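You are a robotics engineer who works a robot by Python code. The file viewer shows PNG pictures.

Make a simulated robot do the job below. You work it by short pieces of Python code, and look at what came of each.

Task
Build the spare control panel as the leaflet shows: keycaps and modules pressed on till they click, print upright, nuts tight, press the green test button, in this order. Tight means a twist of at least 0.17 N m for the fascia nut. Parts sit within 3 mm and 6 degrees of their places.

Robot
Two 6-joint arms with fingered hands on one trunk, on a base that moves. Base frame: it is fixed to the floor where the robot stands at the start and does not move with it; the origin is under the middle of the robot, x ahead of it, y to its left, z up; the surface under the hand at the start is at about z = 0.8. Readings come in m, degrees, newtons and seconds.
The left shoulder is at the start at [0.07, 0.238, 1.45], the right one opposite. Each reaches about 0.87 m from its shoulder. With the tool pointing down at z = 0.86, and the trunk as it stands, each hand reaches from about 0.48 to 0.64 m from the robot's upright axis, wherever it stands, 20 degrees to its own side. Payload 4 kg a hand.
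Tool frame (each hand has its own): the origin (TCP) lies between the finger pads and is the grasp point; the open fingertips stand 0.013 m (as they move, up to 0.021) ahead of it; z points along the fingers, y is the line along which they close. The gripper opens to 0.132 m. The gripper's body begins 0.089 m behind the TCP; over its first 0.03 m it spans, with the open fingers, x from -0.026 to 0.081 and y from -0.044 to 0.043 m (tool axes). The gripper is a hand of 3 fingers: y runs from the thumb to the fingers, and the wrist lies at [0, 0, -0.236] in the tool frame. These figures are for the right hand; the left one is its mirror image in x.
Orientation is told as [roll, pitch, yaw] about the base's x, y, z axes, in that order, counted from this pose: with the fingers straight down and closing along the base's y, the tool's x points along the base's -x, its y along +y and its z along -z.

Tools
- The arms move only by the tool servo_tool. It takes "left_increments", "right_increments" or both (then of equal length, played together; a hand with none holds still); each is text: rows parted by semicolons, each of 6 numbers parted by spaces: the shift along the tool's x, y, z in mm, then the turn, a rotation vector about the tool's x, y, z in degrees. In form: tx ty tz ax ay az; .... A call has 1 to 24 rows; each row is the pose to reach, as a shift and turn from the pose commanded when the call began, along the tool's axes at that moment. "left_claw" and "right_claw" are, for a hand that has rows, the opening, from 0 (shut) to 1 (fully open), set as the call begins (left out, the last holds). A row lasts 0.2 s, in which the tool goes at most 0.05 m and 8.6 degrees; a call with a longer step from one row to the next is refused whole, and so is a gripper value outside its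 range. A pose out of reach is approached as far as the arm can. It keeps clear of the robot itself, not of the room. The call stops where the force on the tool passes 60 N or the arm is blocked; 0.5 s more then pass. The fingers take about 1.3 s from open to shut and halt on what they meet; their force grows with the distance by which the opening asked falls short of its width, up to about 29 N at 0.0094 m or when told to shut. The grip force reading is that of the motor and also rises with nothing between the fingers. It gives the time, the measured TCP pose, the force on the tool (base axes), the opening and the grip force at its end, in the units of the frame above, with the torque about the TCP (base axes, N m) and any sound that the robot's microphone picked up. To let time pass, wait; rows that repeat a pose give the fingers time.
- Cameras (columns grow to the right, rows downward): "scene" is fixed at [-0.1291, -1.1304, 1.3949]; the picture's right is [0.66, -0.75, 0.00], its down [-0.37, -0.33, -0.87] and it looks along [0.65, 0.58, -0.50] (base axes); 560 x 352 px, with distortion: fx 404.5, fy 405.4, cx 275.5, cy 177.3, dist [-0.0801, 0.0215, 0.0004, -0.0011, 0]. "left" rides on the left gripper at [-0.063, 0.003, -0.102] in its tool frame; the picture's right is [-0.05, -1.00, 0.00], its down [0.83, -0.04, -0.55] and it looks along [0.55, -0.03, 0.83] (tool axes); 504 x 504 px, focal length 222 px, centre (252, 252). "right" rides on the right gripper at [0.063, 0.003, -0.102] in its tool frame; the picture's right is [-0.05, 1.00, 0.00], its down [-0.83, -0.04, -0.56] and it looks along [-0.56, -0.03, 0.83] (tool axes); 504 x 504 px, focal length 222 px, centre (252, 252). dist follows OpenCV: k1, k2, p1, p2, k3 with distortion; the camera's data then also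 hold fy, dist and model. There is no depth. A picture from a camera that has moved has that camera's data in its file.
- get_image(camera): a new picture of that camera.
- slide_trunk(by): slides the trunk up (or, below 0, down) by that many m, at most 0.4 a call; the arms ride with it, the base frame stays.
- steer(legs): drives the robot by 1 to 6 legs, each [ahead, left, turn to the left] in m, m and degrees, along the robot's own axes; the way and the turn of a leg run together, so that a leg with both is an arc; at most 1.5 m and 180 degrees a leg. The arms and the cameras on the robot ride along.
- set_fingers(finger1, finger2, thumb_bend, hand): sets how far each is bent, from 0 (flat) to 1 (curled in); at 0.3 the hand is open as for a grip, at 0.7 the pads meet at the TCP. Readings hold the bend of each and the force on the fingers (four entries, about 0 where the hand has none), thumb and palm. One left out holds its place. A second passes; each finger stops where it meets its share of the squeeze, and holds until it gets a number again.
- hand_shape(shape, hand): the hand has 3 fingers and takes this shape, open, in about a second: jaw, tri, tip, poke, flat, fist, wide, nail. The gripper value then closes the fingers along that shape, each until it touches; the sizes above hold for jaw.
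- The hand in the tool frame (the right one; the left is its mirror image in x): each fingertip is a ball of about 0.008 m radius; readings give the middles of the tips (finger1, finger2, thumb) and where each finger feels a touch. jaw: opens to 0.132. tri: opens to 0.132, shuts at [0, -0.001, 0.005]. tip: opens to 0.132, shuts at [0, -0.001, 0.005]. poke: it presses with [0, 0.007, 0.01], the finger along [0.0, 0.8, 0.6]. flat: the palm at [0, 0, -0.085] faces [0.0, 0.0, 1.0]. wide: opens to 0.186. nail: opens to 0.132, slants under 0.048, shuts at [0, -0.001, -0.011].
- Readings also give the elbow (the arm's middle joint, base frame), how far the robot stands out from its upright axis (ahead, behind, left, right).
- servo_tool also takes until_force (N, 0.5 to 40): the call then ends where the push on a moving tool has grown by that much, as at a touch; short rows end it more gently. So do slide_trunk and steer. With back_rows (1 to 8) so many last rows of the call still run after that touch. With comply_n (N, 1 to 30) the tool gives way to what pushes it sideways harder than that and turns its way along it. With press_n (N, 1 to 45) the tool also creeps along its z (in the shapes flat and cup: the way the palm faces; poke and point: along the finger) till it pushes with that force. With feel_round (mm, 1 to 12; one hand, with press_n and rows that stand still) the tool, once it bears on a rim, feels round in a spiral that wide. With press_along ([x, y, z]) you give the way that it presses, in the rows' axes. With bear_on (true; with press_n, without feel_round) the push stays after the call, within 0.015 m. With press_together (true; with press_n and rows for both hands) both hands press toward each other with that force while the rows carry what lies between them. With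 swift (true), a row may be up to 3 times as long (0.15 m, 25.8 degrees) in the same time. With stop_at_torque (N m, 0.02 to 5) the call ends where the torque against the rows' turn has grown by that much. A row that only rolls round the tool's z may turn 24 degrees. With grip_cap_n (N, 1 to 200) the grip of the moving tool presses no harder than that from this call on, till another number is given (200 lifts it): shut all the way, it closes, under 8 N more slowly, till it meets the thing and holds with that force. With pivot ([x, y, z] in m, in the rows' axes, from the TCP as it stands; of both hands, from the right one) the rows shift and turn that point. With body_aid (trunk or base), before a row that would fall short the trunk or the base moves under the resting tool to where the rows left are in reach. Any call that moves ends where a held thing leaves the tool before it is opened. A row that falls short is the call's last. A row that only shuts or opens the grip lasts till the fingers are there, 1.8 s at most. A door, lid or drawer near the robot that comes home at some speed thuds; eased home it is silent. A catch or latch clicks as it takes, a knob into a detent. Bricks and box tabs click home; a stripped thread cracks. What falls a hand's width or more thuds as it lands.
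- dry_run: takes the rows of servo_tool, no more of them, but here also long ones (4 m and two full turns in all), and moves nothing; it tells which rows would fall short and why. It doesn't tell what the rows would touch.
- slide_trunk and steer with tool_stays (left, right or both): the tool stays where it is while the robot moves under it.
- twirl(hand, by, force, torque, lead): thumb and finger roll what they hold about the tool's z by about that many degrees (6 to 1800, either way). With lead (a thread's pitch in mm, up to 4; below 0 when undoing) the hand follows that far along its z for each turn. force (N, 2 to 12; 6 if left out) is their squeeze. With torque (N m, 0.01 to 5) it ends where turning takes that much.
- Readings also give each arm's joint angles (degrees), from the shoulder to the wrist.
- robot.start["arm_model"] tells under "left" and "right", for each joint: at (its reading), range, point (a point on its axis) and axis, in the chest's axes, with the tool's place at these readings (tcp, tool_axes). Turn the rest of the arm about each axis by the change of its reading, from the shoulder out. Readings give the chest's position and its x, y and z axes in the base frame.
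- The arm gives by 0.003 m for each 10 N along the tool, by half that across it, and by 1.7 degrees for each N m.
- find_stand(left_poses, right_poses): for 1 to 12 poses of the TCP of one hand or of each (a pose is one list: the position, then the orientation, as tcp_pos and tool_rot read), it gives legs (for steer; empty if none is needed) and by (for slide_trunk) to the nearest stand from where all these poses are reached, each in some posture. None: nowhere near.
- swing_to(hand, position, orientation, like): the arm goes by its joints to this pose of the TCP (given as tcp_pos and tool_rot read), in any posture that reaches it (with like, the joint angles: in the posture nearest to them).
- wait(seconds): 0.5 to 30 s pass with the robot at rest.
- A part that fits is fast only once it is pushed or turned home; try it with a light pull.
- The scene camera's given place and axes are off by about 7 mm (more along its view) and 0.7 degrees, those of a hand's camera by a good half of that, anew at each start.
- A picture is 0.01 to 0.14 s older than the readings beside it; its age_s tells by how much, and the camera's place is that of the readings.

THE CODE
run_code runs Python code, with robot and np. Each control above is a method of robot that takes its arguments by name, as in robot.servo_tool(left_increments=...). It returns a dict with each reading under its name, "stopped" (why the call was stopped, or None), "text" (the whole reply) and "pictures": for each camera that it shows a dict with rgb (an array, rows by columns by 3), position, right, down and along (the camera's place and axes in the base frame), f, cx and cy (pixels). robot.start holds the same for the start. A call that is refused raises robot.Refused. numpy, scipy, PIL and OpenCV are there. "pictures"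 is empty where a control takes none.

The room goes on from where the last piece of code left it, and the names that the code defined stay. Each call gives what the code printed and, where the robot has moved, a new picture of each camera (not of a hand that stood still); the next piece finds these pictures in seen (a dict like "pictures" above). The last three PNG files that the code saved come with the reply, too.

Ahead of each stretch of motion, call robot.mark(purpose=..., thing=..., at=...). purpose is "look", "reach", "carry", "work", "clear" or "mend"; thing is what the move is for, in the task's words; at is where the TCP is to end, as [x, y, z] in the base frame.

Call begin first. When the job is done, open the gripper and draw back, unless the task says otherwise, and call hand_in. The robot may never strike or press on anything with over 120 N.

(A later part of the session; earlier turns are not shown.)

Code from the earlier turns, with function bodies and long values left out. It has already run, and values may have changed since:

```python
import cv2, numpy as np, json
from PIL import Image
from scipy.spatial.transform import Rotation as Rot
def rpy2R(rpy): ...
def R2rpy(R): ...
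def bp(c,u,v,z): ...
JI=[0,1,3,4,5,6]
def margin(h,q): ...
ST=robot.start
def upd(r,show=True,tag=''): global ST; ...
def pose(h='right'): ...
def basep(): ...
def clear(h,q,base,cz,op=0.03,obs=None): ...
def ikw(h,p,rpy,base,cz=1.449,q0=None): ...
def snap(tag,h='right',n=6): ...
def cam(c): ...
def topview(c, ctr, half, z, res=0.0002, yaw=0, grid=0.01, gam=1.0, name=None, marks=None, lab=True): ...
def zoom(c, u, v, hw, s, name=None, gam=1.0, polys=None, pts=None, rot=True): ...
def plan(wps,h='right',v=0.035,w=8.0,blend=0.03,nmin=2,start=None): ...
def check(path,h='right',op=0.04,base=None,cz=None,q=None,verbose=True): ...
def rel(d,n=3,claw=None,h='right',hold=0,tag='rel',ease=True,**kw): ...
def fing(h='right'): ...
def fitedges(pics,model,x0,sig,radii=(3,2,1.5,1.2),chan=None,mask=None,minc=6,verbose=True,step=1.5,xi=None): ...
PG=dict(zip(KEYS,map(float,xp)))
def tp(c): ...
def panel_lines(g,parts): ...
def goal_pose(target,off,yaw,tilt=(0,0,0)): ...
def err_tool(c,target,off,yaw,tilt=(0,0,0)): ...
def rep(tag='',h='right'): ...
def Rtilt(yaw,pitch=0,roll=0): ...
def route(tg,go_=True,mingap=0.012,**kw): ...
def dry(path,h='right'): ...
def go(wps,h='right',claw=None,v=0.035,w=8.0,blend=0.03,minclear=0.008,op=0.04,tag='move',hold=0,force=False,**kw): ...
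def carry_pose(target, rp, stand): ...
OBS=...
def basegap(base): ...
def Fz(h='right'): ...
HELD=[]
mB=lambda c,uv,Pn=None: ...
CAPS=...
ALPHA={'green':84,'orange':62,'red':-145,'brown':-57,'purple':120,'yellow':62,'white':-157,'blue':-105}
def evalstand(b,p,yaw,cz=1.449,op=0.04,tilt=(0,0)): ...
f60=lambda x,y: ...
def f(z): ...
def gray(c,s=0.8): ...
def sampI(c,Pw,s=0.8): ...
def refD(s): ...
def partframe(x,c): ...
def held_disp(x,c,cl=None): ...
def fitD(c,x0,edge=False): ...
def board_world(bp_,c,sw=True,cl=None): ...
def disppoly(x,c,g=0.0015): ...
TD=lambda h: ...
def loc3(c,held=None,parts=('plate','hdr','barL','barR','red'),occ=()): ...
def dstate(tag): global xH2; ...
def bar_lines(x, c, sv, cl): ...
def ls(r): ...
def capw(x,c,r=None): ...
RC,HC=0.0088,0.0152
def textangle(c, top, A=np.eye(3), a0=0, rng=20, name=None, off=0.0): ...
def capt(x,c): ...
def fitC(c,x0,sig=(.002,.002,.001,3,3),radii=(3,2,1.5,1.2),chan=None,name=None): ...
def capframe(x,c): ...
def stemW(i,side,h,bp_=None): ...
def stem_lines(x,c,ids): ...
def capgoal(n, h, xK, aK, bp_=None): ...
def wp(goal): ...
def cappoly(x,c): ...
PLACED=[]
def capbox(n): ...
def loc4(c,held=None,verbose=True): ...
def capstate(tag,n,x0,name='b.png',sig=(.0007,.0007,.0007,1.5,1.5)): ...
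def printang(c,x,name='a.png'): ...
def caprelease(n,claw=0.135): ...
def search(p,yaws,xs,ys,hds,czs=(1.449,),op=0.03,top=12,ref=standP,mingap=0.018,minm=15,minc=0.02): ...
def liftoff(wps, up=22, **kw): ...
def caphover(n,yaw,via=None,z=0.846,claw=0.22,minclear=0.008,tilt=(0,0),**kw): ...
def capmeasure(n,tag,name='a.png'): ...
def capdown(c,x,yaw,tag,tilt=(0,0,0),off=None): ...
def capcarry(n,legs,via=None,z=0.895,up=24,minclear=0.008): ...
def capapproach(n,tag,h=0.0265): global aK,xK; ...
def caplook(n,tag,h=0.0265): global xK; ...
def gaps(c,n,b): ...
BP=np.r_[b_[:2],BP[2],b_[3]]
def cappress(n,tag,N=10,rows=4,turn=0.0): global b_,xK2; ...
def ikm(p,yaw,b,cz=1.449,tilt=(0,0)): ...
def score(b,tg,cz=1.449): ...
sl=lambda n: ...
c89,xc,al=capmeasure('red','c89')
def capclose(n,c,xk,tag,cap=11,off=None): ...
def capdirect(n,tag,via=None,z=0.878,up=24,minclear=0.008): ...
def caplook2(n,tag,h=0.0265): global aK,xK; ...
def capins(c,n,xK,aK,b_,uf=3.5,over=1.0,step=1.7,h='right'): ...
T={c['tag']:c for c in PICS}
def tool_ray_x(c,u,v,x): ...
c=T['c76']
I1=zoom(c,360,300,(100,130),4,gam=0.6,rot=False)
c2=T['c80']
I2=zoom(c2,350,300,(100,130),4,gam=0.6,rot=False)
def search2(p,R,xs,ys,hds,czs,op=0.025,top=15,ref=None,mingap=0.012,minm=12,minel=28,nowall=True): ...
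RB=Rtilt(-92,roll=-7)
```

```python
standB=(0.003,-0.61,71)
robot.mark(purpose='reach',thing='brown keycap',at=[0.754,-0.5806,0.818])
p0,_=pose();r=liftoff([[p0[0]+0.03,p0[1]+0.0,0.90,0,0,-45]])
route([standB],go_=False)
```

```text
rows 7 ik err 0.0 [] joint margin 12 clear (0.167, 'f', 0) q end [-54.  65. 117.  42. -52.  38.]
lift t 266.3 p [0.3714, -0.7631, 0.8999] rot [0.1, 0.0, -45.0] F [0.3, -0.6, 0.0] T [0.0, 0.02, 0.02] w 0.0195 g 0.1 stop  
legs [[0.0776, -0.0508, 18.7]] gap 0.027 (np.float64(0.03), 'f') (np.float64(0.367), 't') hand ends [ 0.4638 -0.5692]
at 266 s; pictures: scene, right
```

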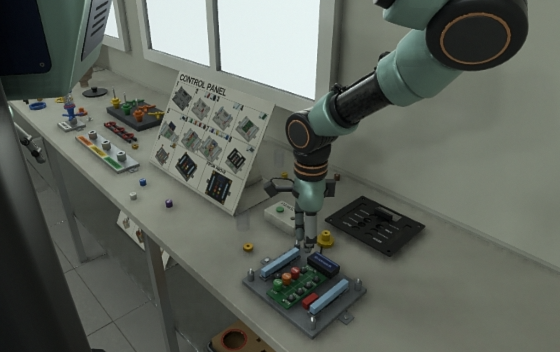

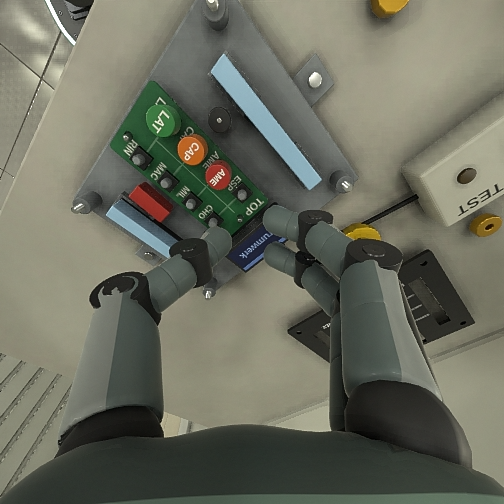

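```python
r=route([standB])
def rpyof(R,yaw):
    r_=np.array(R2rpy(R));r_[2]+=360*np.round((yaw-r_[2])/360);return r_
rB=rpyof(RB,-92);Ph=np.r_[CAPS['brown'],0.816]-RB@[0,0.006,0.0]+[-0.028,0,0.033]
wps=[[0.55,-0.615,0.895,0,0,-42],[0.66,-0.61,0.88,*(rB[:2]*0.7),-72],[*Ph,*rB]]
path=plan(wps,v=0.035);check(path,op=0.025);print(dry(path,'right'),Ph,rB)
```

```text
legs [[0.0776, -0.0508, 18.7]] gap 0.027 (np.float64(0.03), 'f') (np.float64(0.367), 't') hand ends [ 0.4638 -0.5692]
drive t 268.3 p [0.4627, -0.566, 0.898] rot [0.1, -0.1, -26.0] F [-0.9, 0.1, 0.3] T [0.04, 0.03, -0.02] w 0.0195 g 0.1 stop  
base [0.0051, -0.6116, 71.5] [0.0061, -0.6077, 1.449] [-55.2, 65.6, 0.0, 117.4, 41.3, -51.6, 39.8]
rows 10 ik err 262.2 [(1, 112), (2, 118), (3, 262), (4, 96)] joint margin 0 clear (-0.031, 'palm', 3) q end [-20.  55.  62.  61. -52.  50.]
DRY right hand would fall short: row 2, 3, 4, 5, 6 (row 2: joint 1 at its end (1 is at the shoulder); short by 0.012 m and 2.0 degrees; another posture of the arm reaches the last pose; with body_aid the robot looks for a place from which the rows are in reach)
False [ 0.7226 -0.5804  0.8483] [  7.   0. -92.]
at 268 s; pictures: scene, right, left
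```

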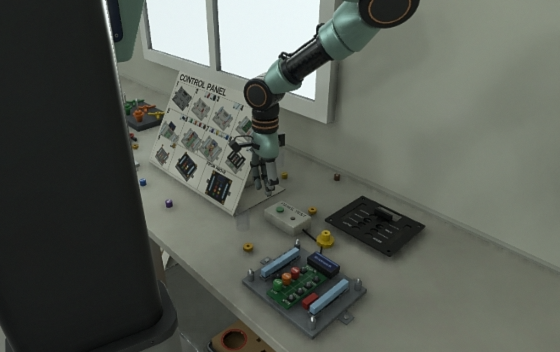

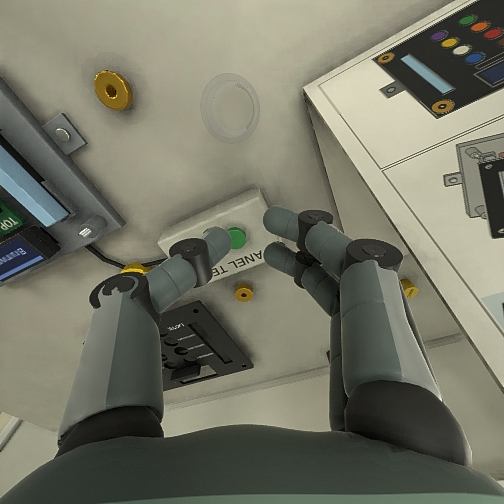

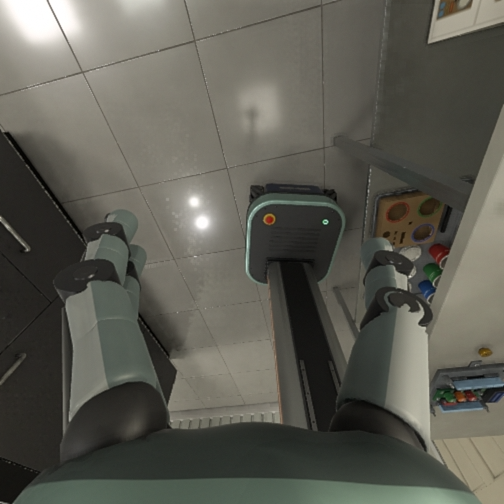

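```python
b0,cz=basep();q0=np.array(ST['right_joint angles'])
def probe(xs,y,z,yawf,tilt):
    q=q0.copy();row=[]
    for x in xs:
        R=Rot.from_rotvec([tilt[0],tilt[1],0],degrees=True).as_matrix()@rpy2R([0,0,yawf(x)]);q,e=ikw('right',np.array([x,y,z]),R,b0,cz,q);c=clear('right',q,b0,cz,0.025)
        row.append('%d/%d/%d %s%.0f'%(q[0],q[1],e,c[1][:3],c[0]*1000))
    print(y,z,tilt,' | '.join(row))
xs=np.arange(0.48,0.71,0.03);yf=lambda x:np.interp(x,[0.46,0.6,0.72],[-26,-40,-92])
for y in (-0.575,-0.59):
    for z in (0.865,0.885):
        for t in ((0,0),(0,-7),(-5,-7)): probe(xs,y,z,yf,t)
```

```text
-0.575 0.865 (0, 0) -48/54/0 f23 | -47/58/0 pal25 | -46/60/0 cam26 | -43/62/0 cam10 | -40/62/0 cam16 | -36/61/0 cam42 | -30/60/0 wri68 | -24/58/0 f57
-0.575 0.865 (0, -7) -48/48/0 f24 | -47/53/0 f25 | -47/57/0 pal26 | -45/60/0 cam13 | -43/61/0 cam12 | -39/61/0 wri31 | -35/61/0 wri47 | -30/59/0 f67
-0.575 0.865 (-5, -7) -43/45/0 f17 | -42/50/0 pal16 | -41/53/0 pal17 | -40/56/0 cam4 | -37/58/0 cam6 | -34/58/0 wri15 | -30/58/0 wri33 | -25/57/0 wri57
-0.575 0.885 (0, 0) -52/62/0 f24 | -52/67/0 f24 | -52/70/0 pal26 | -50/71/0 cam13 | -47/70/0 cam10 | -42/68/0 cam32 | -36/66/0 cam69 | -29/63/0 f57
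-0.575 0.885 (0, -7) -51/55/0 f27 | -52/61/0 f23 | -52/66/0 pal24 | -51/69/0 cam17 | -49/70/0 cam7 | -46/69/0 cam24 | -41/68/0 wri55 | -35/65/0 f67
-0.575 0.885 (-5, -7) -46/51/0 f21 | -46/56/0 f16 | -45/60/0 pal15 | -44/63/0 cam8 | -42/65/0 cam-0 | -39/65/0 cam25 | -35/64/0 wri43 | -29/62/0 wri65
-0.59 0.865 (0, 0) -51/56/0 f38 | -51/60/0 pal40 | -50/63/0 cam38 | -47/64/0 cam25 | -44/64/0 cam28 | -40/63/0 cam47 | -34/62/0 wri77 | -27/60/0 f56
-0.59 0.865 (0, -7) -51/51/0 f39 | -51/56/0 f40 | -50/60/0 pal41 | -49/62/0 cam27 | -47/64/0 cam25 | -43/64/0 cam40 | -39/63/0 wri58 | -33/61/0 f66
-0.59 0.865 (-5, -7) -46/47/0 f32 | -46/52/0 pal31 | -45/56/0 pal31 | -43/59/0 cam18 | -41/60/0 cam18 | -38/60/0 wri26 | -34/60/0 wri43 | -28/59/0 wri65
-0.59 0.885 (0, 0) -57/66/0 f38 | -57/71/0 f39 | -57/74/0 pal41 | -56/75/0 cam27 | -52/74/0 cam24 | -47/72/0 cam38 | -40/68/0 cam71 | -33/65/0 f56
-0.59 0.885 (0, -7) -55/58/0 f41 | -56/65/0 f38 | -57/70/0 pal39 | -56/73/0 cam30 | -54/74/0 cam22 | -51/73/0 cam31 | -46/71/0 cam62 | -39/68/0 f66
-0.59 0.885 (-5, -7) -50/54/0 f35 | -50/60/0 f31 | -50/64/0 pal29 | -49/67/0 cam21 | -47/68/0 cam14 | -44/68/0 cam29 | -39/66/0 wri51 | -33/64/0 f66
at 268 s; pictures: none, as the robot has not moved
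```

```python
wps=[[0.505,-0.588,0.877,0,0,-28],[0.60,-0.591,0.868,1,0,-42],[0.675,-0.588,0.858,4,0,-74],[*Ph,*rB]]
r=go(wps,claw=0.175,op=0.025,v=0.033,hold=1,tag='reach',blend=0.02)
c96,xc,al=capmeasure('brown','c96');fing()
wl=lambda d,z:[[0.80+0.0755*(y+0.585)+d,y,z] for y in np.linspace(-0.70,-0.47,7)]
topview(c96,[0.785,-0.56],(0.04,0.07),0.8008,res=0.00015,name='b.png',marks=[np.array(wl(0,0.8008))])
```

```text
rows 12 ik err 0.0 [] joint margin 12 clear (0.025, 'f', 0) q end [-20.  55.  62.  61. -52.  50.]
reach t 272.0 p [0.7232, -0.5801, 0.8509] rot [6.9, 0.1, -92.1] F [0.4, -0.2, 0.0] T [0.0, 0.0, -0.08] w 0.0239 g 0.0 stop  
fit [ 0.7572 -0.5799  0.8161  0.0088] sd [0.0001 0.0001 0.0003 0.0001] n 27 med 0.12 inl 0.85
text angle rows -64.0 cols -68.1 both -66.0
tips [[0.0119, 0.0207, 0.0045], [-0.0113, 0.0186, 0.0051], [0.0003, -0.0201, 0.0039]] bend [0.63, 0.63, 0.63] ff [0.0, 0.0, 0.0, 0.0, 0.0, 0.0]
at 272 s; pictures: scene, right, a.png, b.png
```

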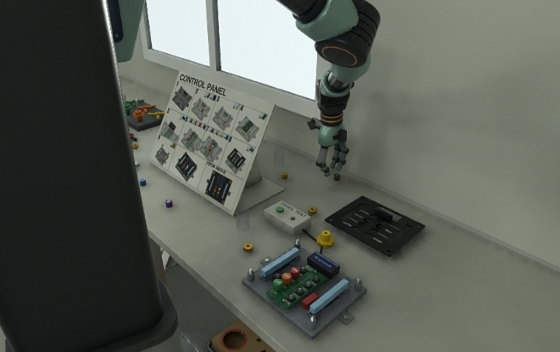

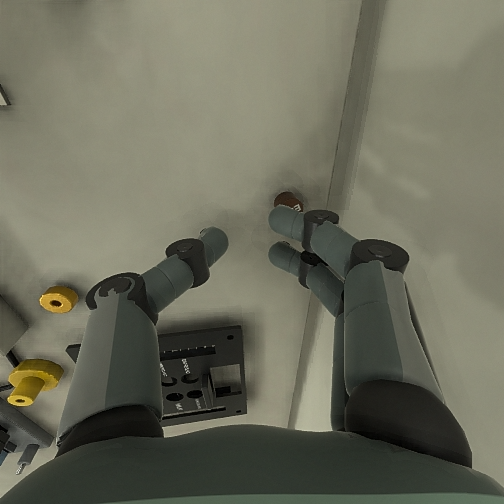

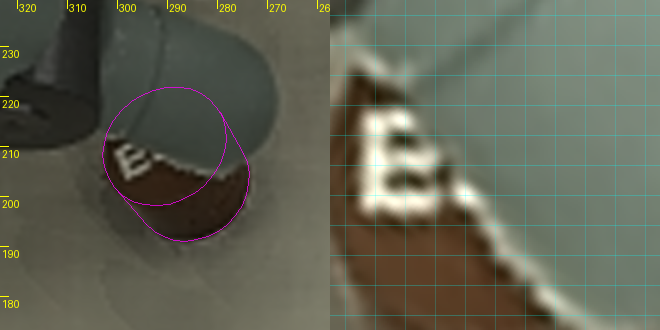

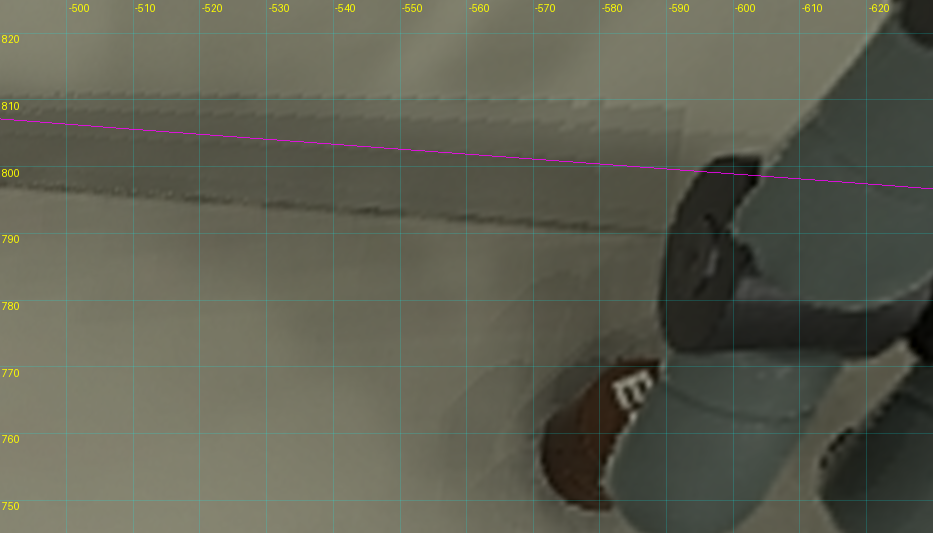

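```python
TILT=(7,0,0)
e=err_tool(c96,np.r_[0.757,-0.5802,0.816+0.024],[0,0.003,0.0013],-91,TILT);print(e.round(2))
r=rel(e,n=4,hold=1,tag='over',until_force=4)
c97,xc,al=capmeasure('brown','c97')
```

```text
[ 1.06 29.22 13.59 -0.1   0.03 -1.1 ]
over t 273.8 p [0.7533, -0.5804, 0.8384] rot [7.0, 0.0, -91.1] F [0.5, 0.7, -0.6] T [0.01, 0.03, -0.02] w 0.0239 g 0.1 stop  
fit [ 0.7563 -0.5805  0.816   0.0088] sd [0.0001 0.0001 0.0003 0.0001] n 56 med 0.1 inl 0.95
text angle rows -68.3 cols -67.7 both -68.3
at 274 s; pictures: scene, right, a.png
```

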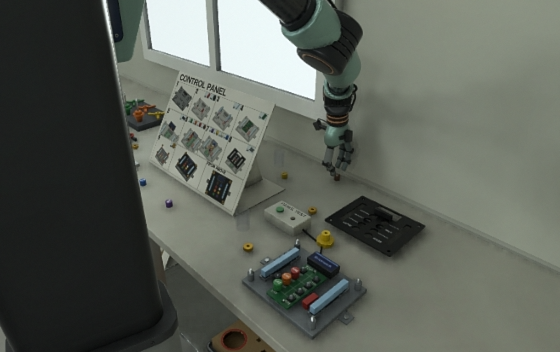

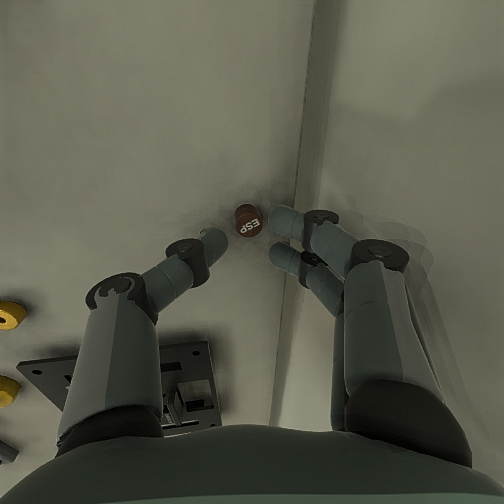

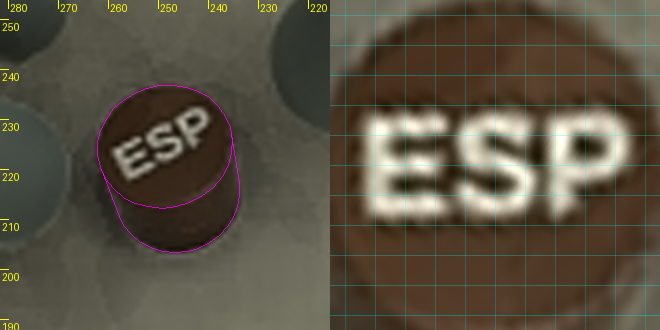

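```python
TILT=(5,0,0);offB=np.array([0,0.0024,0.0010])
e=err_tool(c97,xc[:3],offB,-91,TILT);print(e.round(2));r=rel(e,n=3,hold=1,tag='down',until_force=4)
c98=snap('c98');xk=fitC(c98,np.r_[offB,5,0],sig=(.002,.002,.001,0.2,0.2))
if not r['stopped']:
    c99,xK,aK=capclose('brown',c98,xk,'c99',off=offB);print('place yaw',PG['yaw']+BP[3]-aK)
```

```text
[-0.09 -2.09 21.48  2.    0.01 -0.1 ]
down t 275.2 p [0.7536, -0.5803, 0.8182] rot [5.1, -0.4, -91.0] F [-0.6, 1.0, 0.3] T [0.0, -0.02, 0.01] w 0.0239 g 0.1 stop  
cap [-0.02  1.46  2.16] [5.   0.18] n 102 med 0.15
shift [ 0.   -0.94  1.16]
close t 276.7 p [0.7543, -0.58, 0.817] rot [5.1, -0.4, -91.0] F [0.2, 0.1, -0.5] T [0.02, -0.04, -0.02] w 0.0091 g 8.0 stop  {'right_mean force': [0.1, 0.05, 0.12], 'right_touch': [[0.0069, 0.0065, 0.0059], [-0.0074, 0.009, 0.0044], [-0.0009, -0.0052, 0.0039]]}
tips [[0.0115, 0.009, 0.0048], [-0.0118, 0.0131, 0.0056], [0.0004, -0.0121, 0.0029]] bend [0.7, 0.67, 0.67] ff [3.5, 5.5, 0.0, 0.1, 8.2, 0.0]
cap [-0.44  3.74  0.75] [7.35 0.8 ] n 31 med 0.08
text angle rows 21.3 cols 22.7 both 21.4
place yaw -25.967441100311497
at 277 s; pictures: scene, right, b.png, a.png
```

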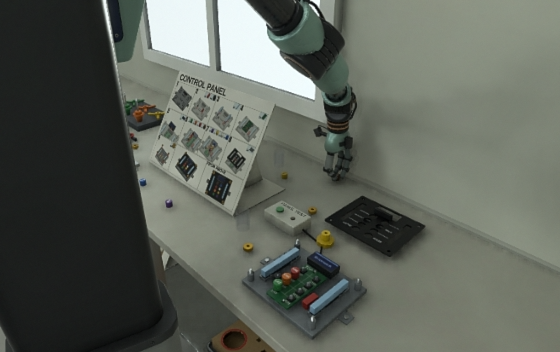

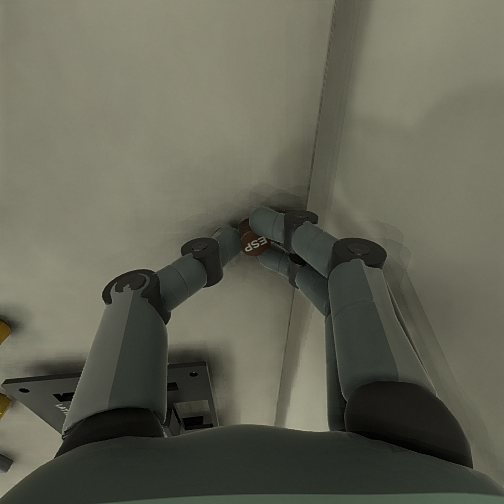

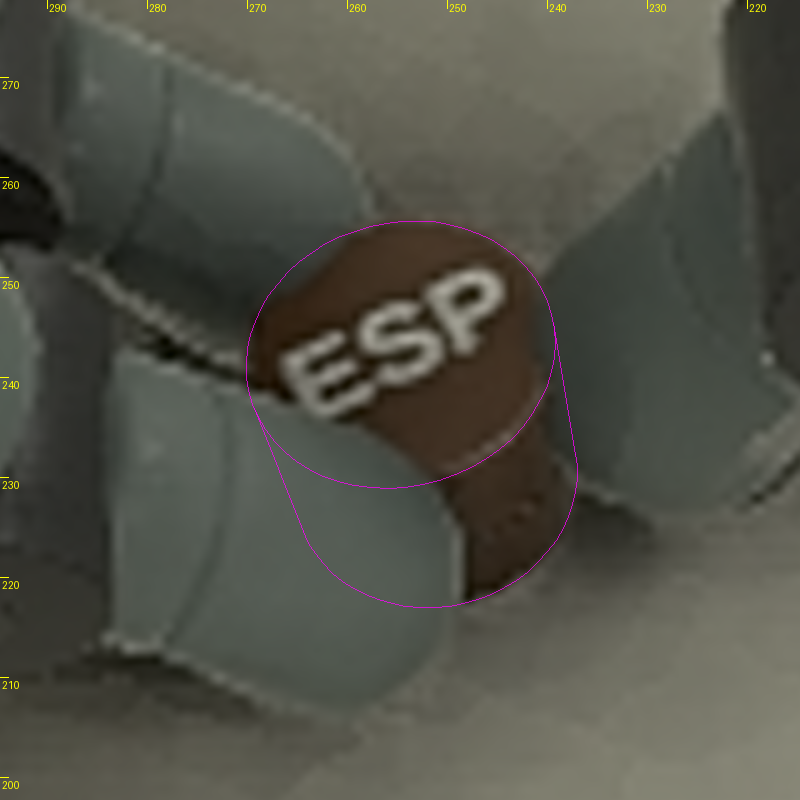

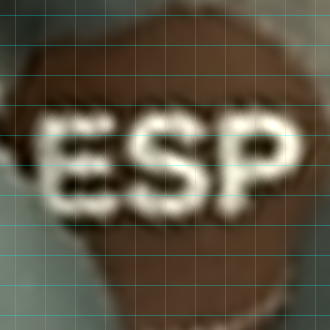

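```python
standQ=(-0.115,-0.665,51)
W=wp(capgoal('brown',0.027,xK,aK));robot.mark(purpose='carry',thing='brown keycap',at=[float(W[0]),float(W[1]),0.8435])
cp=carry_pose([W[0],W[1],0.878],W[3:],standQ);print(np.round(cp,3),W)
wps=[[0.735,-0.582,0.853,5,0,-88],[0.675,-0.588,0.862,5,0,-72],[0.60,-0.591,0.870,5,0,-45],[0.50,-0.585,0.878,5,0,-20]]
r=liftoff(wps,up=16,op=0.012,minclear=-0.02,v=0.033);fing()
c100=snap('c100');xK=fitC(c100,xK,name='b.png',sig=(.001,.001,.0007,2,2));o,A=capframe(xK,c100);aK,I=textangle(c100,o,A,a0=aK,name='a.png',off=0.0007,rng=15)
route([standQ],go_=False)
```

```text
[ 0.489 -0.539  0.878  7.352 -0.799 -5.519] [  0.3632  -0.7667   0.8553   7.352   -0.7992 -26.0188]
rows 14 ik err 0.0 [] joint margin 7 clear (-0.002, 'f', 2) q end [-59.  67. 110.  41. -39.  31.]
lift t 280.1 p [0.4984, -0.5866, 0.8791] rot [5.4, 0.4, -19.9] F [-0.2, 0.1, 0.0] T [-0.03, -0.03, -0.01] w 0.0096 g 7.5 stop  {'right_touch': [[0.0073, 0.0065, 0.0051], [-0.0075, 0.009, 0.0051], [-0.0011, -0.0048, 0.0029]]}
tips [[0.0115, 0.009, 0.0048], [-0.0118, 0.0131, 0.0056], [0.0004, -0.0121, 0.0029]] bend [0.7, 0.67, 0.67] ff [2.9, 5.2, 0.0, 0.0, 5.6, 0.0]
cap [-0.59  3.7   0.85] [7.55 0.36] n 31 med 0.04
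text angle rows 20.6 cols 23.1 both 20.7
legs [[-0.1055, 0.0792, -20.5]] gap 0.027 (np.float64(0.041), 'f') (np.float64(0.389), 't') hand ends [ 0.3561 -0.8152]
at 280 s; pictures: scene, right, b.png, a.png
```

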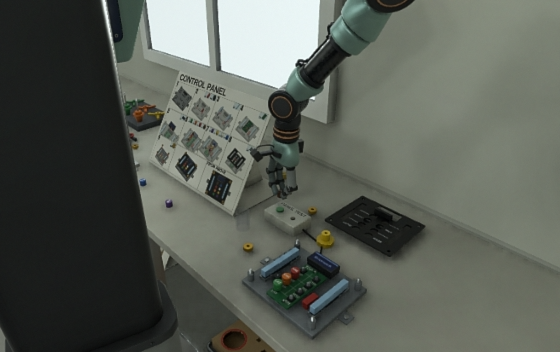

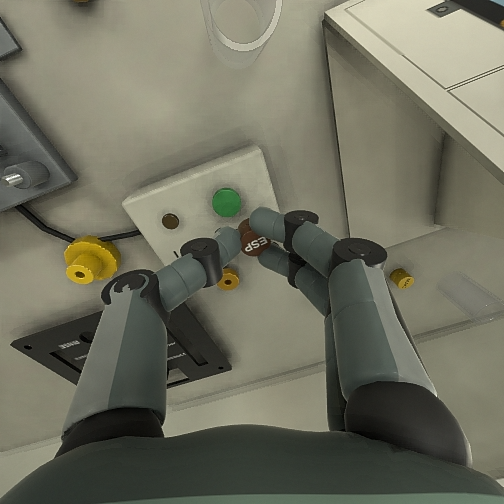

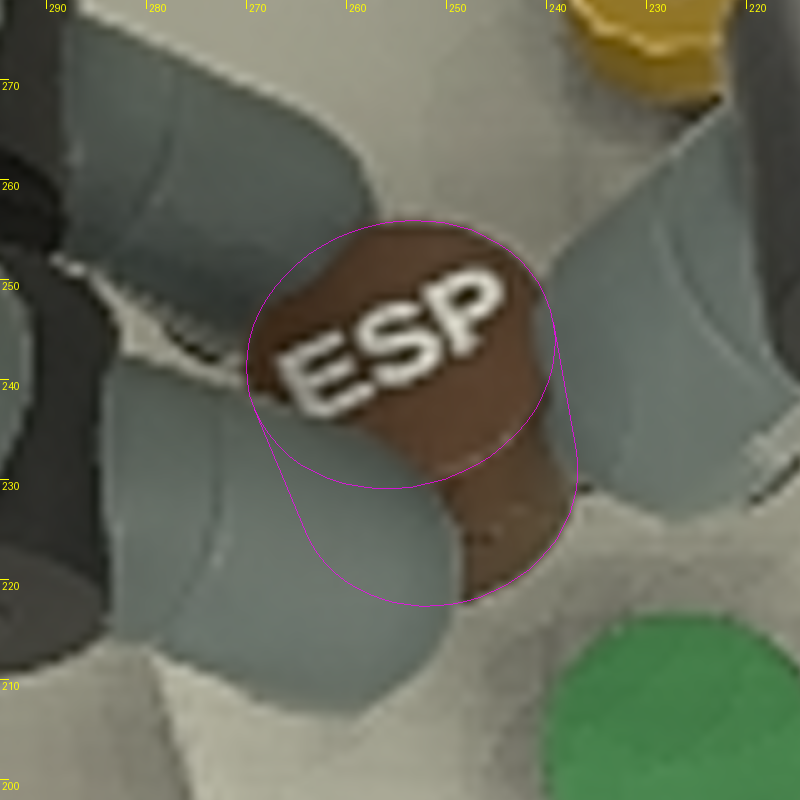

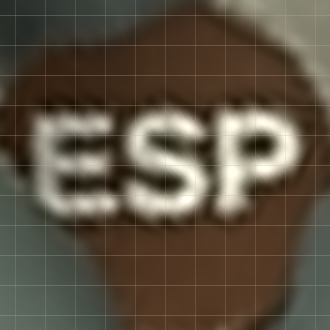

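```python
r=route([standQ])
def caphov(n,tag,z=0.872):
    W=wp(capgoal(n,0.0275,xK,aK));Wz=W.copy();Wz[2]=z
    r=go([Wz,W],op=0.012,blend=0.008,hold=2,v=0.025,tag='hover');fing();return caplook2(n,tag)
c101,b_=caphov('brown','c101')
zoom(c101,250,200,(150,130),3.3,polys=panel_lines(PG,c101['parts'])+board_world(b_,c101),name='c.png',gam=0.8)
```

```text
legs [[-0.1055, 0.0792, -20.5]] gap 0.027 (np.float64(0.041), 'f') (np.float64(0.389), 't') hand ends [ 0.3561 -0.8152]
drive t 282.2 p [0.3554, -0.8147, 0.8797] rot [5.4, 0.4, -40.3] F [-0.3, -0.4, -0.1] T [-0.01, 0.01, 0.03] w 0.009 g 7.4 stop  {'right_touch': [[0.0067, 0.0082, 0.0045], [-0.0074, 0.0098, 0.0055], [-0.0009, -0.0048, 0.0037]]}
base [-0.1143, -0.6635, 50.9] [-0.1151, -0.6629, 1.4507] [-61.6, 69.9, 0.0, 110.3, 39.7, -35.1, 35.5]
rows 4 ik err 0.0 [] joint margin 9 clear (0.175, 'f', 3) q end [-45.  50. 106.  41. -49.   1.]
hover t 283.4 p [0.3636, -0.7657, 0.8562] rot [7.7, -0.4, -25.7] F [0.7, -0.4, 0.4] T [-0.02, -0.03, -0.02] w 0.0089 g 7.9 stop  {'right_mean force': [0.12, -0.11, -0.63], 'right_touch': [[0.0069, 0.0074, 0.0051], [-0.0065, 0.0089, 0.0056], [-0.0005, -0.0048, 0.0039]]}
tips [[0.0115, 0.0096, 0.0047], [-0.0125, 0.0114, 0.004], [0.0004, -0.0121, 0.0029]] bend [0.69, 0.68, 0.67] ff [2.4, 5.9, 0.0, 0.0, 5.6, 0.0]
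cap [-0.35  3.25  0.42] [ 5.78 -1.45] n 32 med 0.13
text angle rows 19.8 cols 22.3 both 19.9
loc dp [ 0.7  -0.07 -0.63] [0.25 0.11 0.08] n 684 med 0.29
board [-0.73  0.15  0.15] 0.25
err [ 1.27 -0.92  0.79  2.11  1.77 -1.02]
finger gaps [('red', 0, 1.5)] ball heights [26.4 26.7 25.7]
at 283 s; pictures: scene, right, left, b.png, a.png, c.png
```

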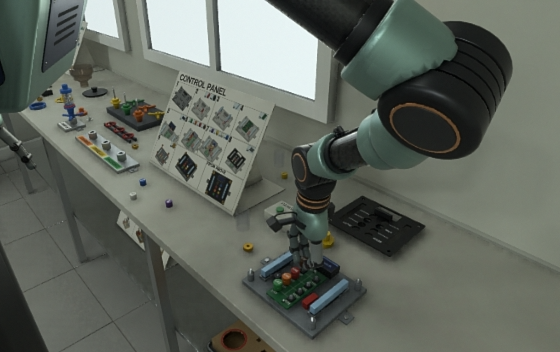

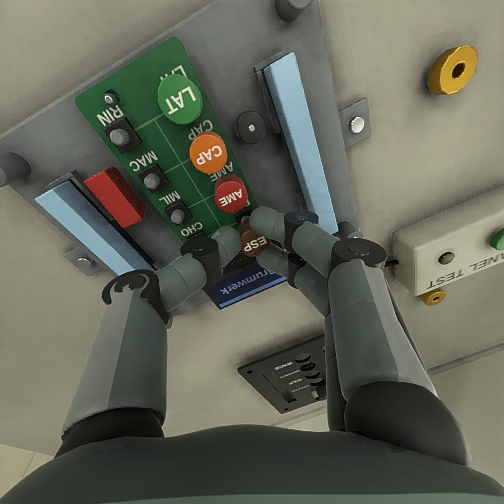

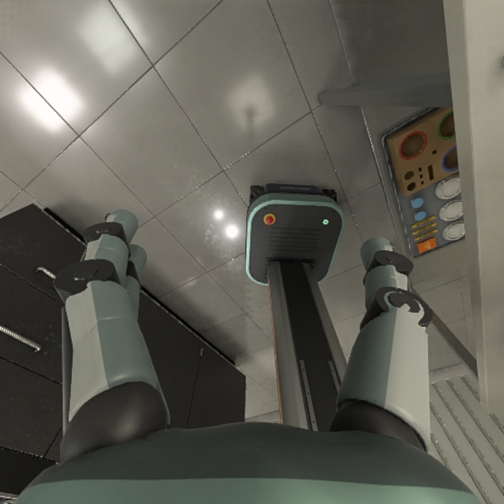

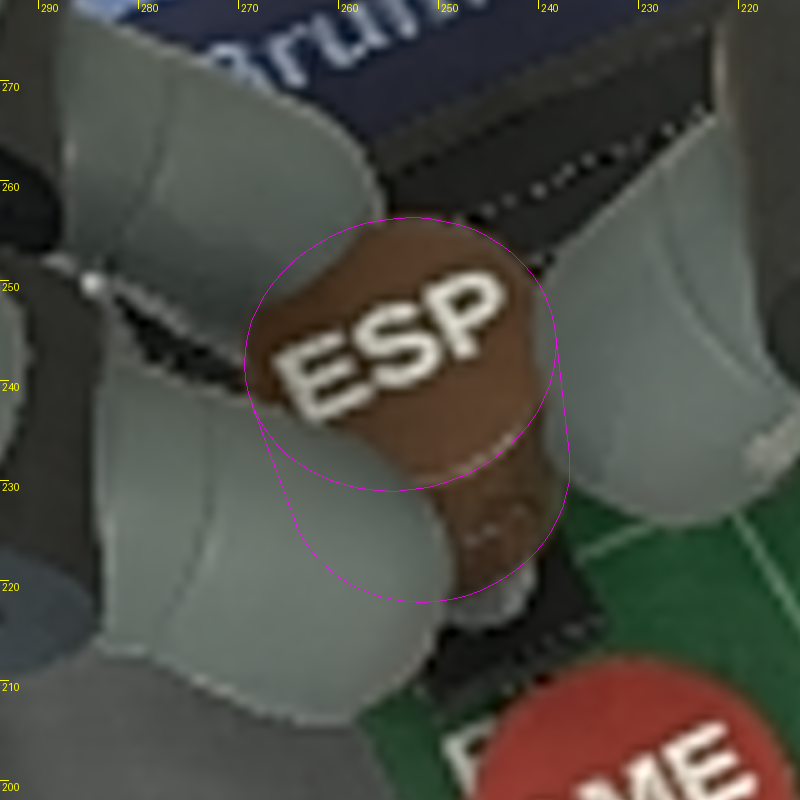

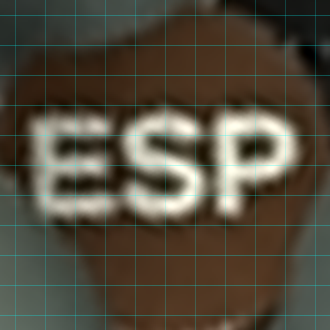

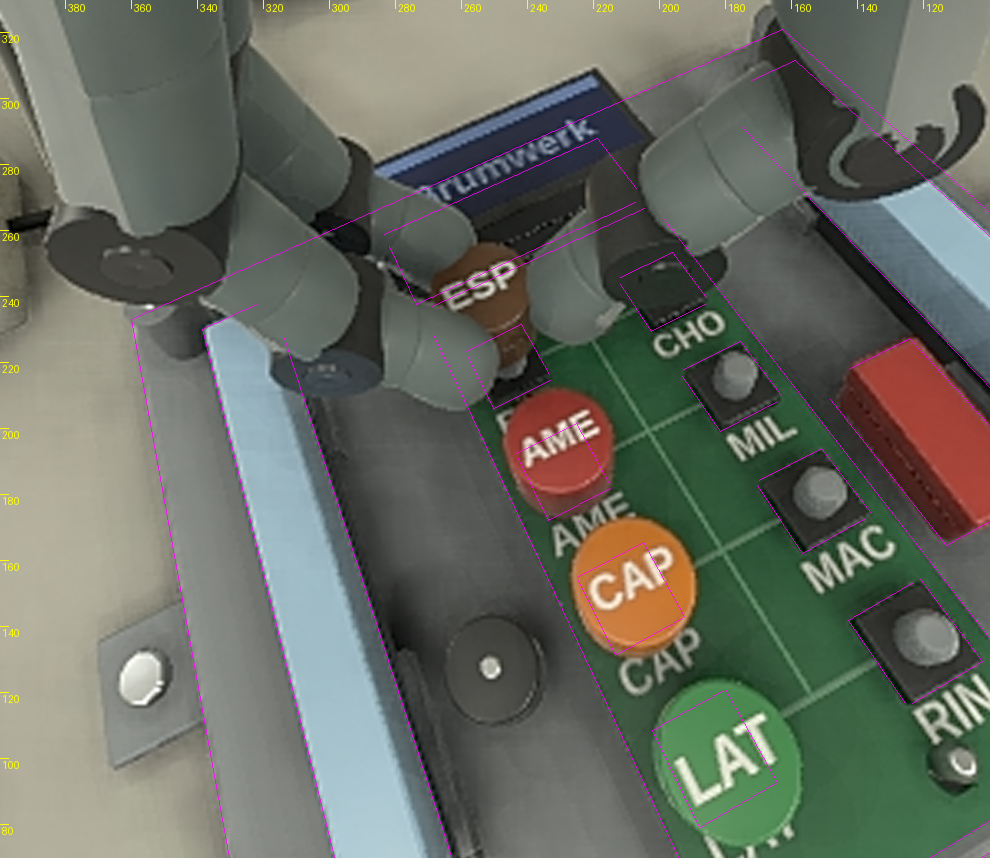

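```python
xK=0.65*xK+0.35*np.array([-0.00059,0.0037,0.00085,7.55,0.36]);aK=21.0
r=capins(c101,'brown',xK,aK,b_)
c102,xK2,b_=capstate('c102','brown',xK);a=printang(c102,xK2)
```

```text
height 12.6 first [ 1.42 -1.03  0.35  1.48  1.01  0.03]
insert t 285.9 p [0.3632, -0.766, 0.8429] rot [6.2, 0.5, -25.1] F [-0.2, -0.2, 1.6] T [-0.04, 0.01, 0.03] w 0.0087 g 9.6 stop stopped in row 9 (right hand): the force on the tool changed by as much as  {'right_touch': [[0.007, 0.0062, 0.0045], [-0.007, 0.0093, 0.0035], [-0.001, -0.005, 0.0032]]}
cap [-0.26  3.29 -0.13] [ 6.15 -1.57] n 31 med 0.12
loc dp [-0.14  0.24  0.84] [0.22 0.15 0.02] n 674 med 0.32
board [-0.2   0.16 -0.03] 0.29
top-stem [-0.33  0.17 31.38] foot-stem [-0.1   0.13 16.18] tilt [-0.8  0.1] tool axes [0.35 1.88]
text angle rows 0.2 cols 1.3 both 0.3
at 286 s; pictures: scene, right, b.png, a.png
```

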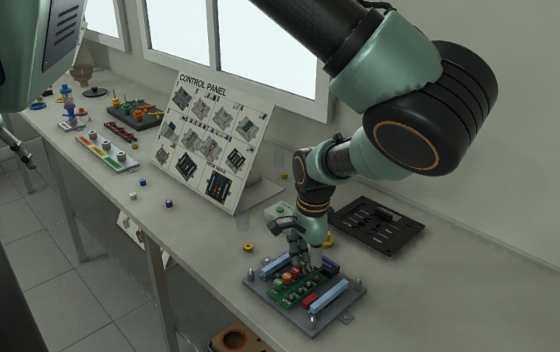

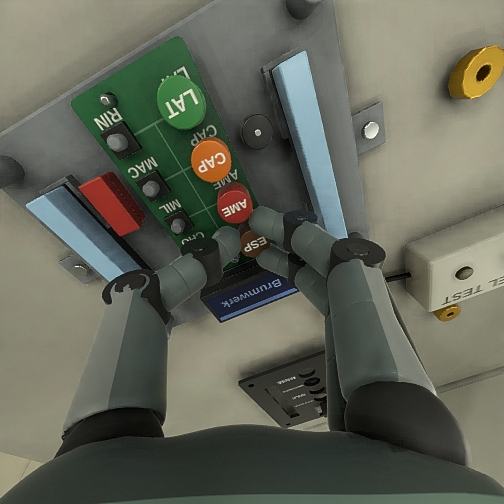

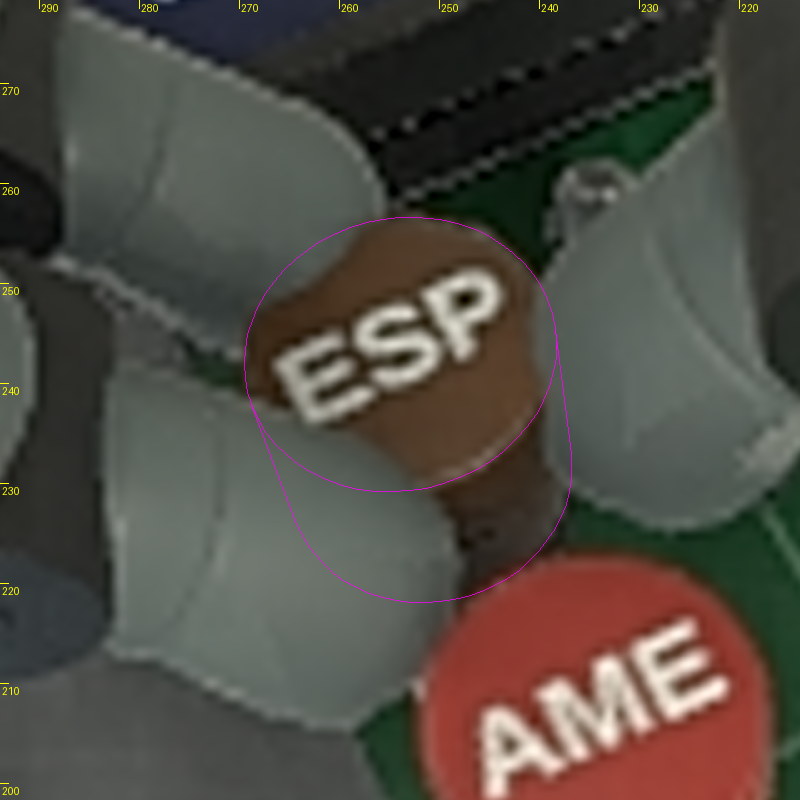

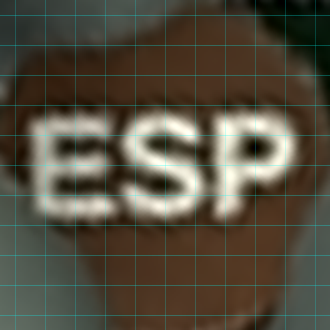

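```python
def cappress(n,tag,N=12,rows=5,d=(0,0)):
    global xK2,b_
    p0,R0=pose();robot.mark(purpose='work',thing=n+' keycap',at=[float(p0[0]),float(p0[1]),float(p0[2]-0.002)])
    r=robot.servo_tool(right_increments=';'.join(['%.2f %.2f 0 0 0 0'%tuple(d)]*rows),press_n=N,press_along=[round(float(z),4) for z in R0.T@[0,0,-1.]]);upd(r,False);rep('press','right');fing()
    c,xK2,b_=capstate(tag,n,xK2);a=printang(c,xK2);return r.get('heard'),a
def caprelease(n,claw=0.145):
    p0,R0=pose();robot.mark(purpose='clear',thing=n+' keycap',at=[float(p0[0]),float(p0[1]),float(p0[2]+0.03)])
    r=rel(R0.T@[0,0,max(Fz()*0.42,0)],n=1,claw=claw,hold=1,tag='release');fing();HELD[:]=[];PLACED.append(n);return r
hd,a=cappress('brown','c103')
if hd=='snap' and abs(a)<4: r=caprelease('brown',0.15)
```

```text
press t 287.1 p [0.3614, -0.7674, 0.8414] rot [6.2, 0.6, -25.0] F [1.1, -2.5, 10.4] T [-0.03, 0.0, -0.03] w 0.0098 g 10.9 stop  {'right_mean force': [0.96, -2.29, 7.66], 'right_touch': [[0.0076, 0.007, 0.0064], [-0.0071, 0.0092, 0.0034], [-0.001, -0.0045, 0.0039]], 'heard': 'snap'}
tips [[0.0112, 0.009, 0.0047], [-0.0125, 0.0114, 0.004], [0.0004, -0.0121, 0.0029]] bend [0.7, 0.68, 0.67] ff [4.9, 9.5, 0.1, 0.1, 12.0, 0.0]
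cap [-0.86  3.55 -0.61] [ 7.79 -2.81] n 30 med 0.13
loc dp [ 0.49  1.33 -0.06] [ 0.17  0.03 -0.01] n 592 med 0.29
board [-1.49  0.18  0.23] 0.24
top-stem [ 0.44 -0.23 29.48] foot-stem [ 0.82 -0.79 14.3 ] tilt [-1.5  2.1] tool axes [-0.88  1.13]
text angle rows 0.8 cols 2.3 both 0.9
release t 288.0 p [0.3613, -0.7654, 0.8399] rot [6.2, 0.6, -25.2] F [0.4, 0.0, -1.1] T [-0.01, 0.0, -0.01] w 0.0161 g 0.1 stop  
tips [[0.0124, 0.0119, 0.004], [-0.012, 0.0167, 0.0049], [0.0, -0.0158, 0.0027]] bend [0.68, 0.66, 0.65] ff [0.1, 0.1, 0.0, 0.0, 0.0, 0.0]
at 288 s; pictures: scene, right, b.png, a.png
```

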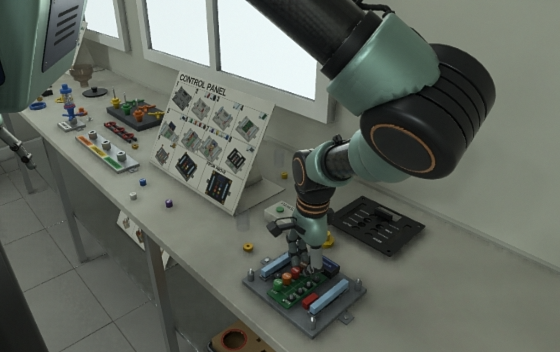

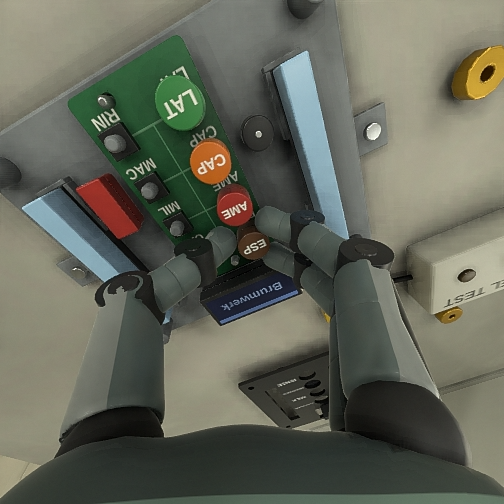

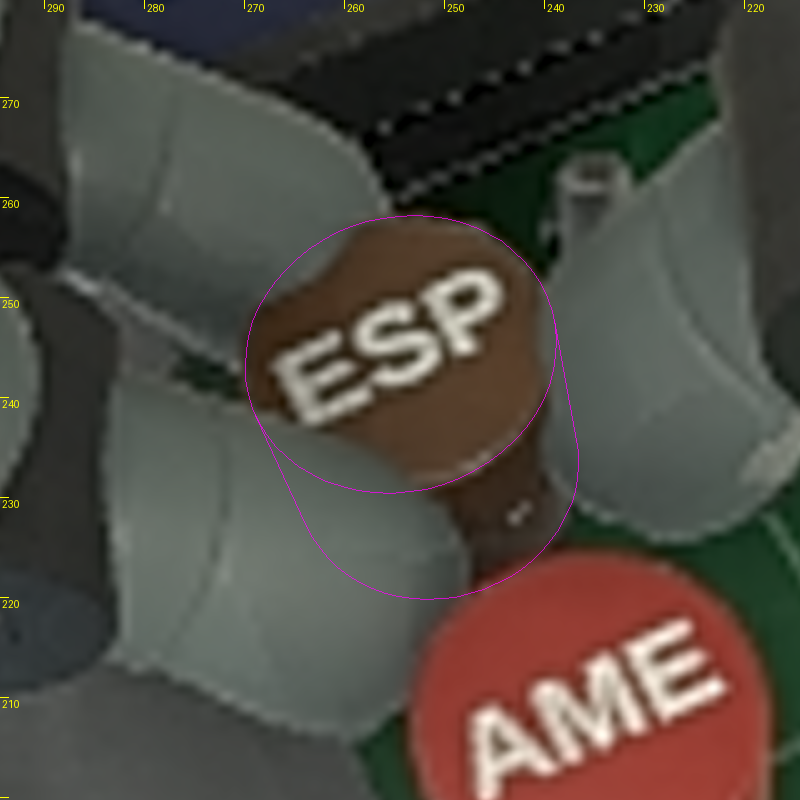

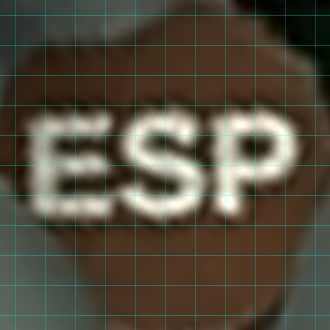

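```python
robot.mark(purpose='reach',thing='purple keycap',at=[0.340,-0.332,0.818])
b0,cz=basep();print(evalstand(b0,[*CAPS['purple'],0.818],47,op=0.03),evalstand(b0,[*stemW(0,-1,0)[:2],0.856],-78,op=0.02),evalstand(b0,[*stemW(0,-1,0)[:2],0.875],-78,op=0.02))
x=fitedges([c89],capw,[*CAPS['purple'],0.816,RC],[.004,.004,.0003,.0001],radii=(4,3,2,1.5,1.2),mask=mB);a,I=textangle(c89,x[:3],a0=120,off=0.0007,name='a.png');ALPHA['purple']=a
def hovpose(n,yaw,z=0.846,tilt=(0,0,0)):
    pt,Rt=goal_pose(np.r_[CAPS[n],z],[0,0.0024,0],yaw,tilt);return np.r_[pt,rpyof(Rt,yaw)]
H=hovpose('purple',47)
path=plan([[0.345,-0.60,0.885,0,0,5],[0.335,-0.38,0.875,0,0,42],H],start=[0.3613,-0.7654,0.865,6,0,-25]);check(path,op=0.03)
```

```text
(np.float64(0.0), 14, (np.float64(0.059), 't'), np.float64(0.095), [33, -9, 34, -8, -68, -78]) (np.float64(0.0), 15, (np.float64(0.214), 'cam'), np.float64(0.095), [-51, 45, 113, 32, -57, 58]) (np.float64(0.0), 12, (np.float64(0.223), 'cam'), np.float64(0.095), [-54, 51, 117, 33, -56, 64])
fit [ 0.3377 -0.3305  0.8162  0.0089] sd [0.     0.0001 0.0001 0.    ] n 71 med 0.1 inl 0.99
text angle rows 119.0 cols 119.6 both 119.1
rows 14 ik err 0.0 [] joint margin 14 clear (0.035, 't', 7) q end [ 29.  -9.  46.  -8. -76. -79.]
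at 288 s; pictures: a.png
```

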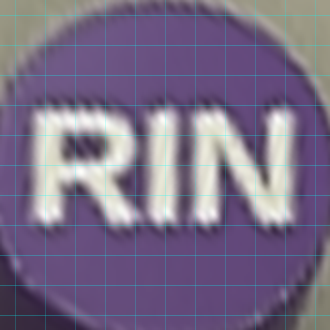

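```python
CAPS['purple']=(0.339,-0.331);H=hovpose('purple',47)
r=liftoff([[0.345,-0.60,0.885,0,0,5],[0.335,-0.38,0.875,0,0,42],H],up=24,claw=None,hold=1,tag='reach',blend=0.03)
c104,xc,al=capmeasure('purple','c104');fing()
```

```text
rows 17 ik err 0.0 [] joint margin 14 clear (0.035, 't', 10) q end [ 29.  -9.  46.  -9. -76. -79.]
reach t 292.6 p [0.3436, -0.3338, 0.8444] rot [0.0, 0.1, 46.9] F [-0.1, 0.4, -0.1] T [-0.02, 0.02, -0.02] w 0.0185 g 0.2 stop  
fit [ 0.34   -0.331   0.8161  0.0088] sd [0.0001 0.0001 0.0003 0.0001] n 44 med 0.1 inl 1.0
text angle rows 119.6 cols 118.7 both 119.4
tips [[0.0122, 0.0183, 0.0049], [-0.0119, 0.0181, 0.0059], [0.0005, -0.0196, 0.0041]] bend [0.64, 0.64, 0.64] ff [0.0, 0.0, 0.1, 0.1, 0.0, 0.0]
at 293 s; pictures: scene, right, a.png
```

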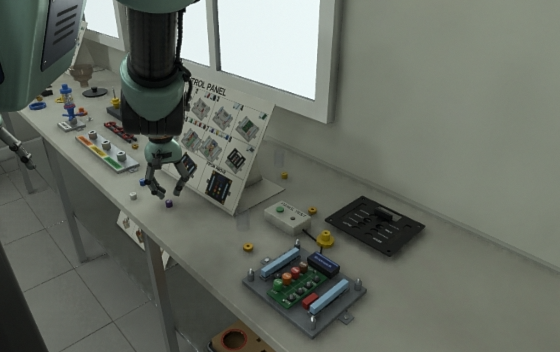

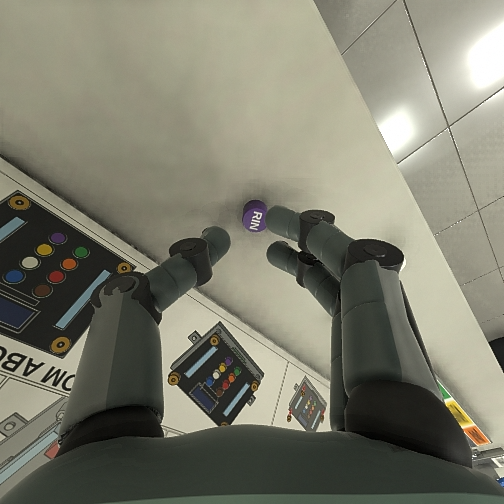

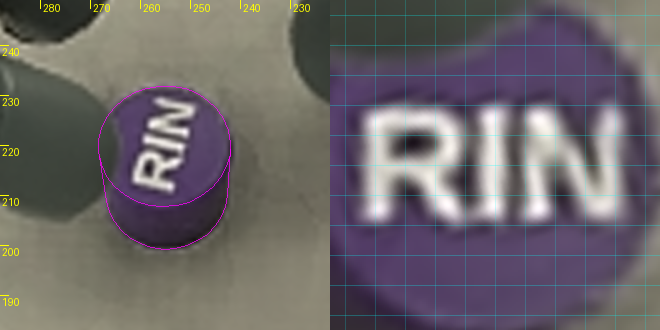

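```python
c105,xk=capdown(c104,xc,47,'c105')
c106,xK,aK=capclose('purple',c105,xk,'c106');print('place yaw',PG['yaw']+BP[3]-aK)
```

```text
down [ 0.38  2.38 26.98  0.   -0.1  -0.1 ]
down t 293.6 p [0.3413, -0.3321, 0.8175] rot [0.0, 0.1, 46.9] F [0.1, 0.0, 0.5] T [-0.03, 0.01, 0.05] w 0.0185 g 0.0 stop  
cap [-0.46  1.52  1.64] [0.01 0.19] n 102 med 0.16
shift [ 0.   -0.68  0.  ]
close t 295.4 p [0.3411, -0.3323, 0.8174] rot [0.0, 0.1, 46.9] F [-0.2, 0.1, -0.1] T [-0.04, 0.0, 0.0] w 0.0094 g 7.8 stop  {'right_mean force': [-0.03, -0.19, -0.38], 'right_touch': [[0.0071, 0.0077, 0.0046], [-0.0065, 0.0078, 0.0046], [-0.0018, -0.0068, 0.0043]]}
tips [[0.012, 0.0115, 0.0051], [-0.0119, 0.0122, 0.0051], [-0.0005, -0.0114, 0.0041]] bend [0.68, 0.67, 0.67] ff [3.4, 4.2, 0.1, 0.1, 7.1, 0.0]
cap [-0.49  3.    0.64] [1.95 1.93] n 40 med 0.08
text angle rows 73.4 cols 72.9 both 73.3
place yaw -77.84844157309357
at 295 s; pictures: scene, right, b.png, a.png
```

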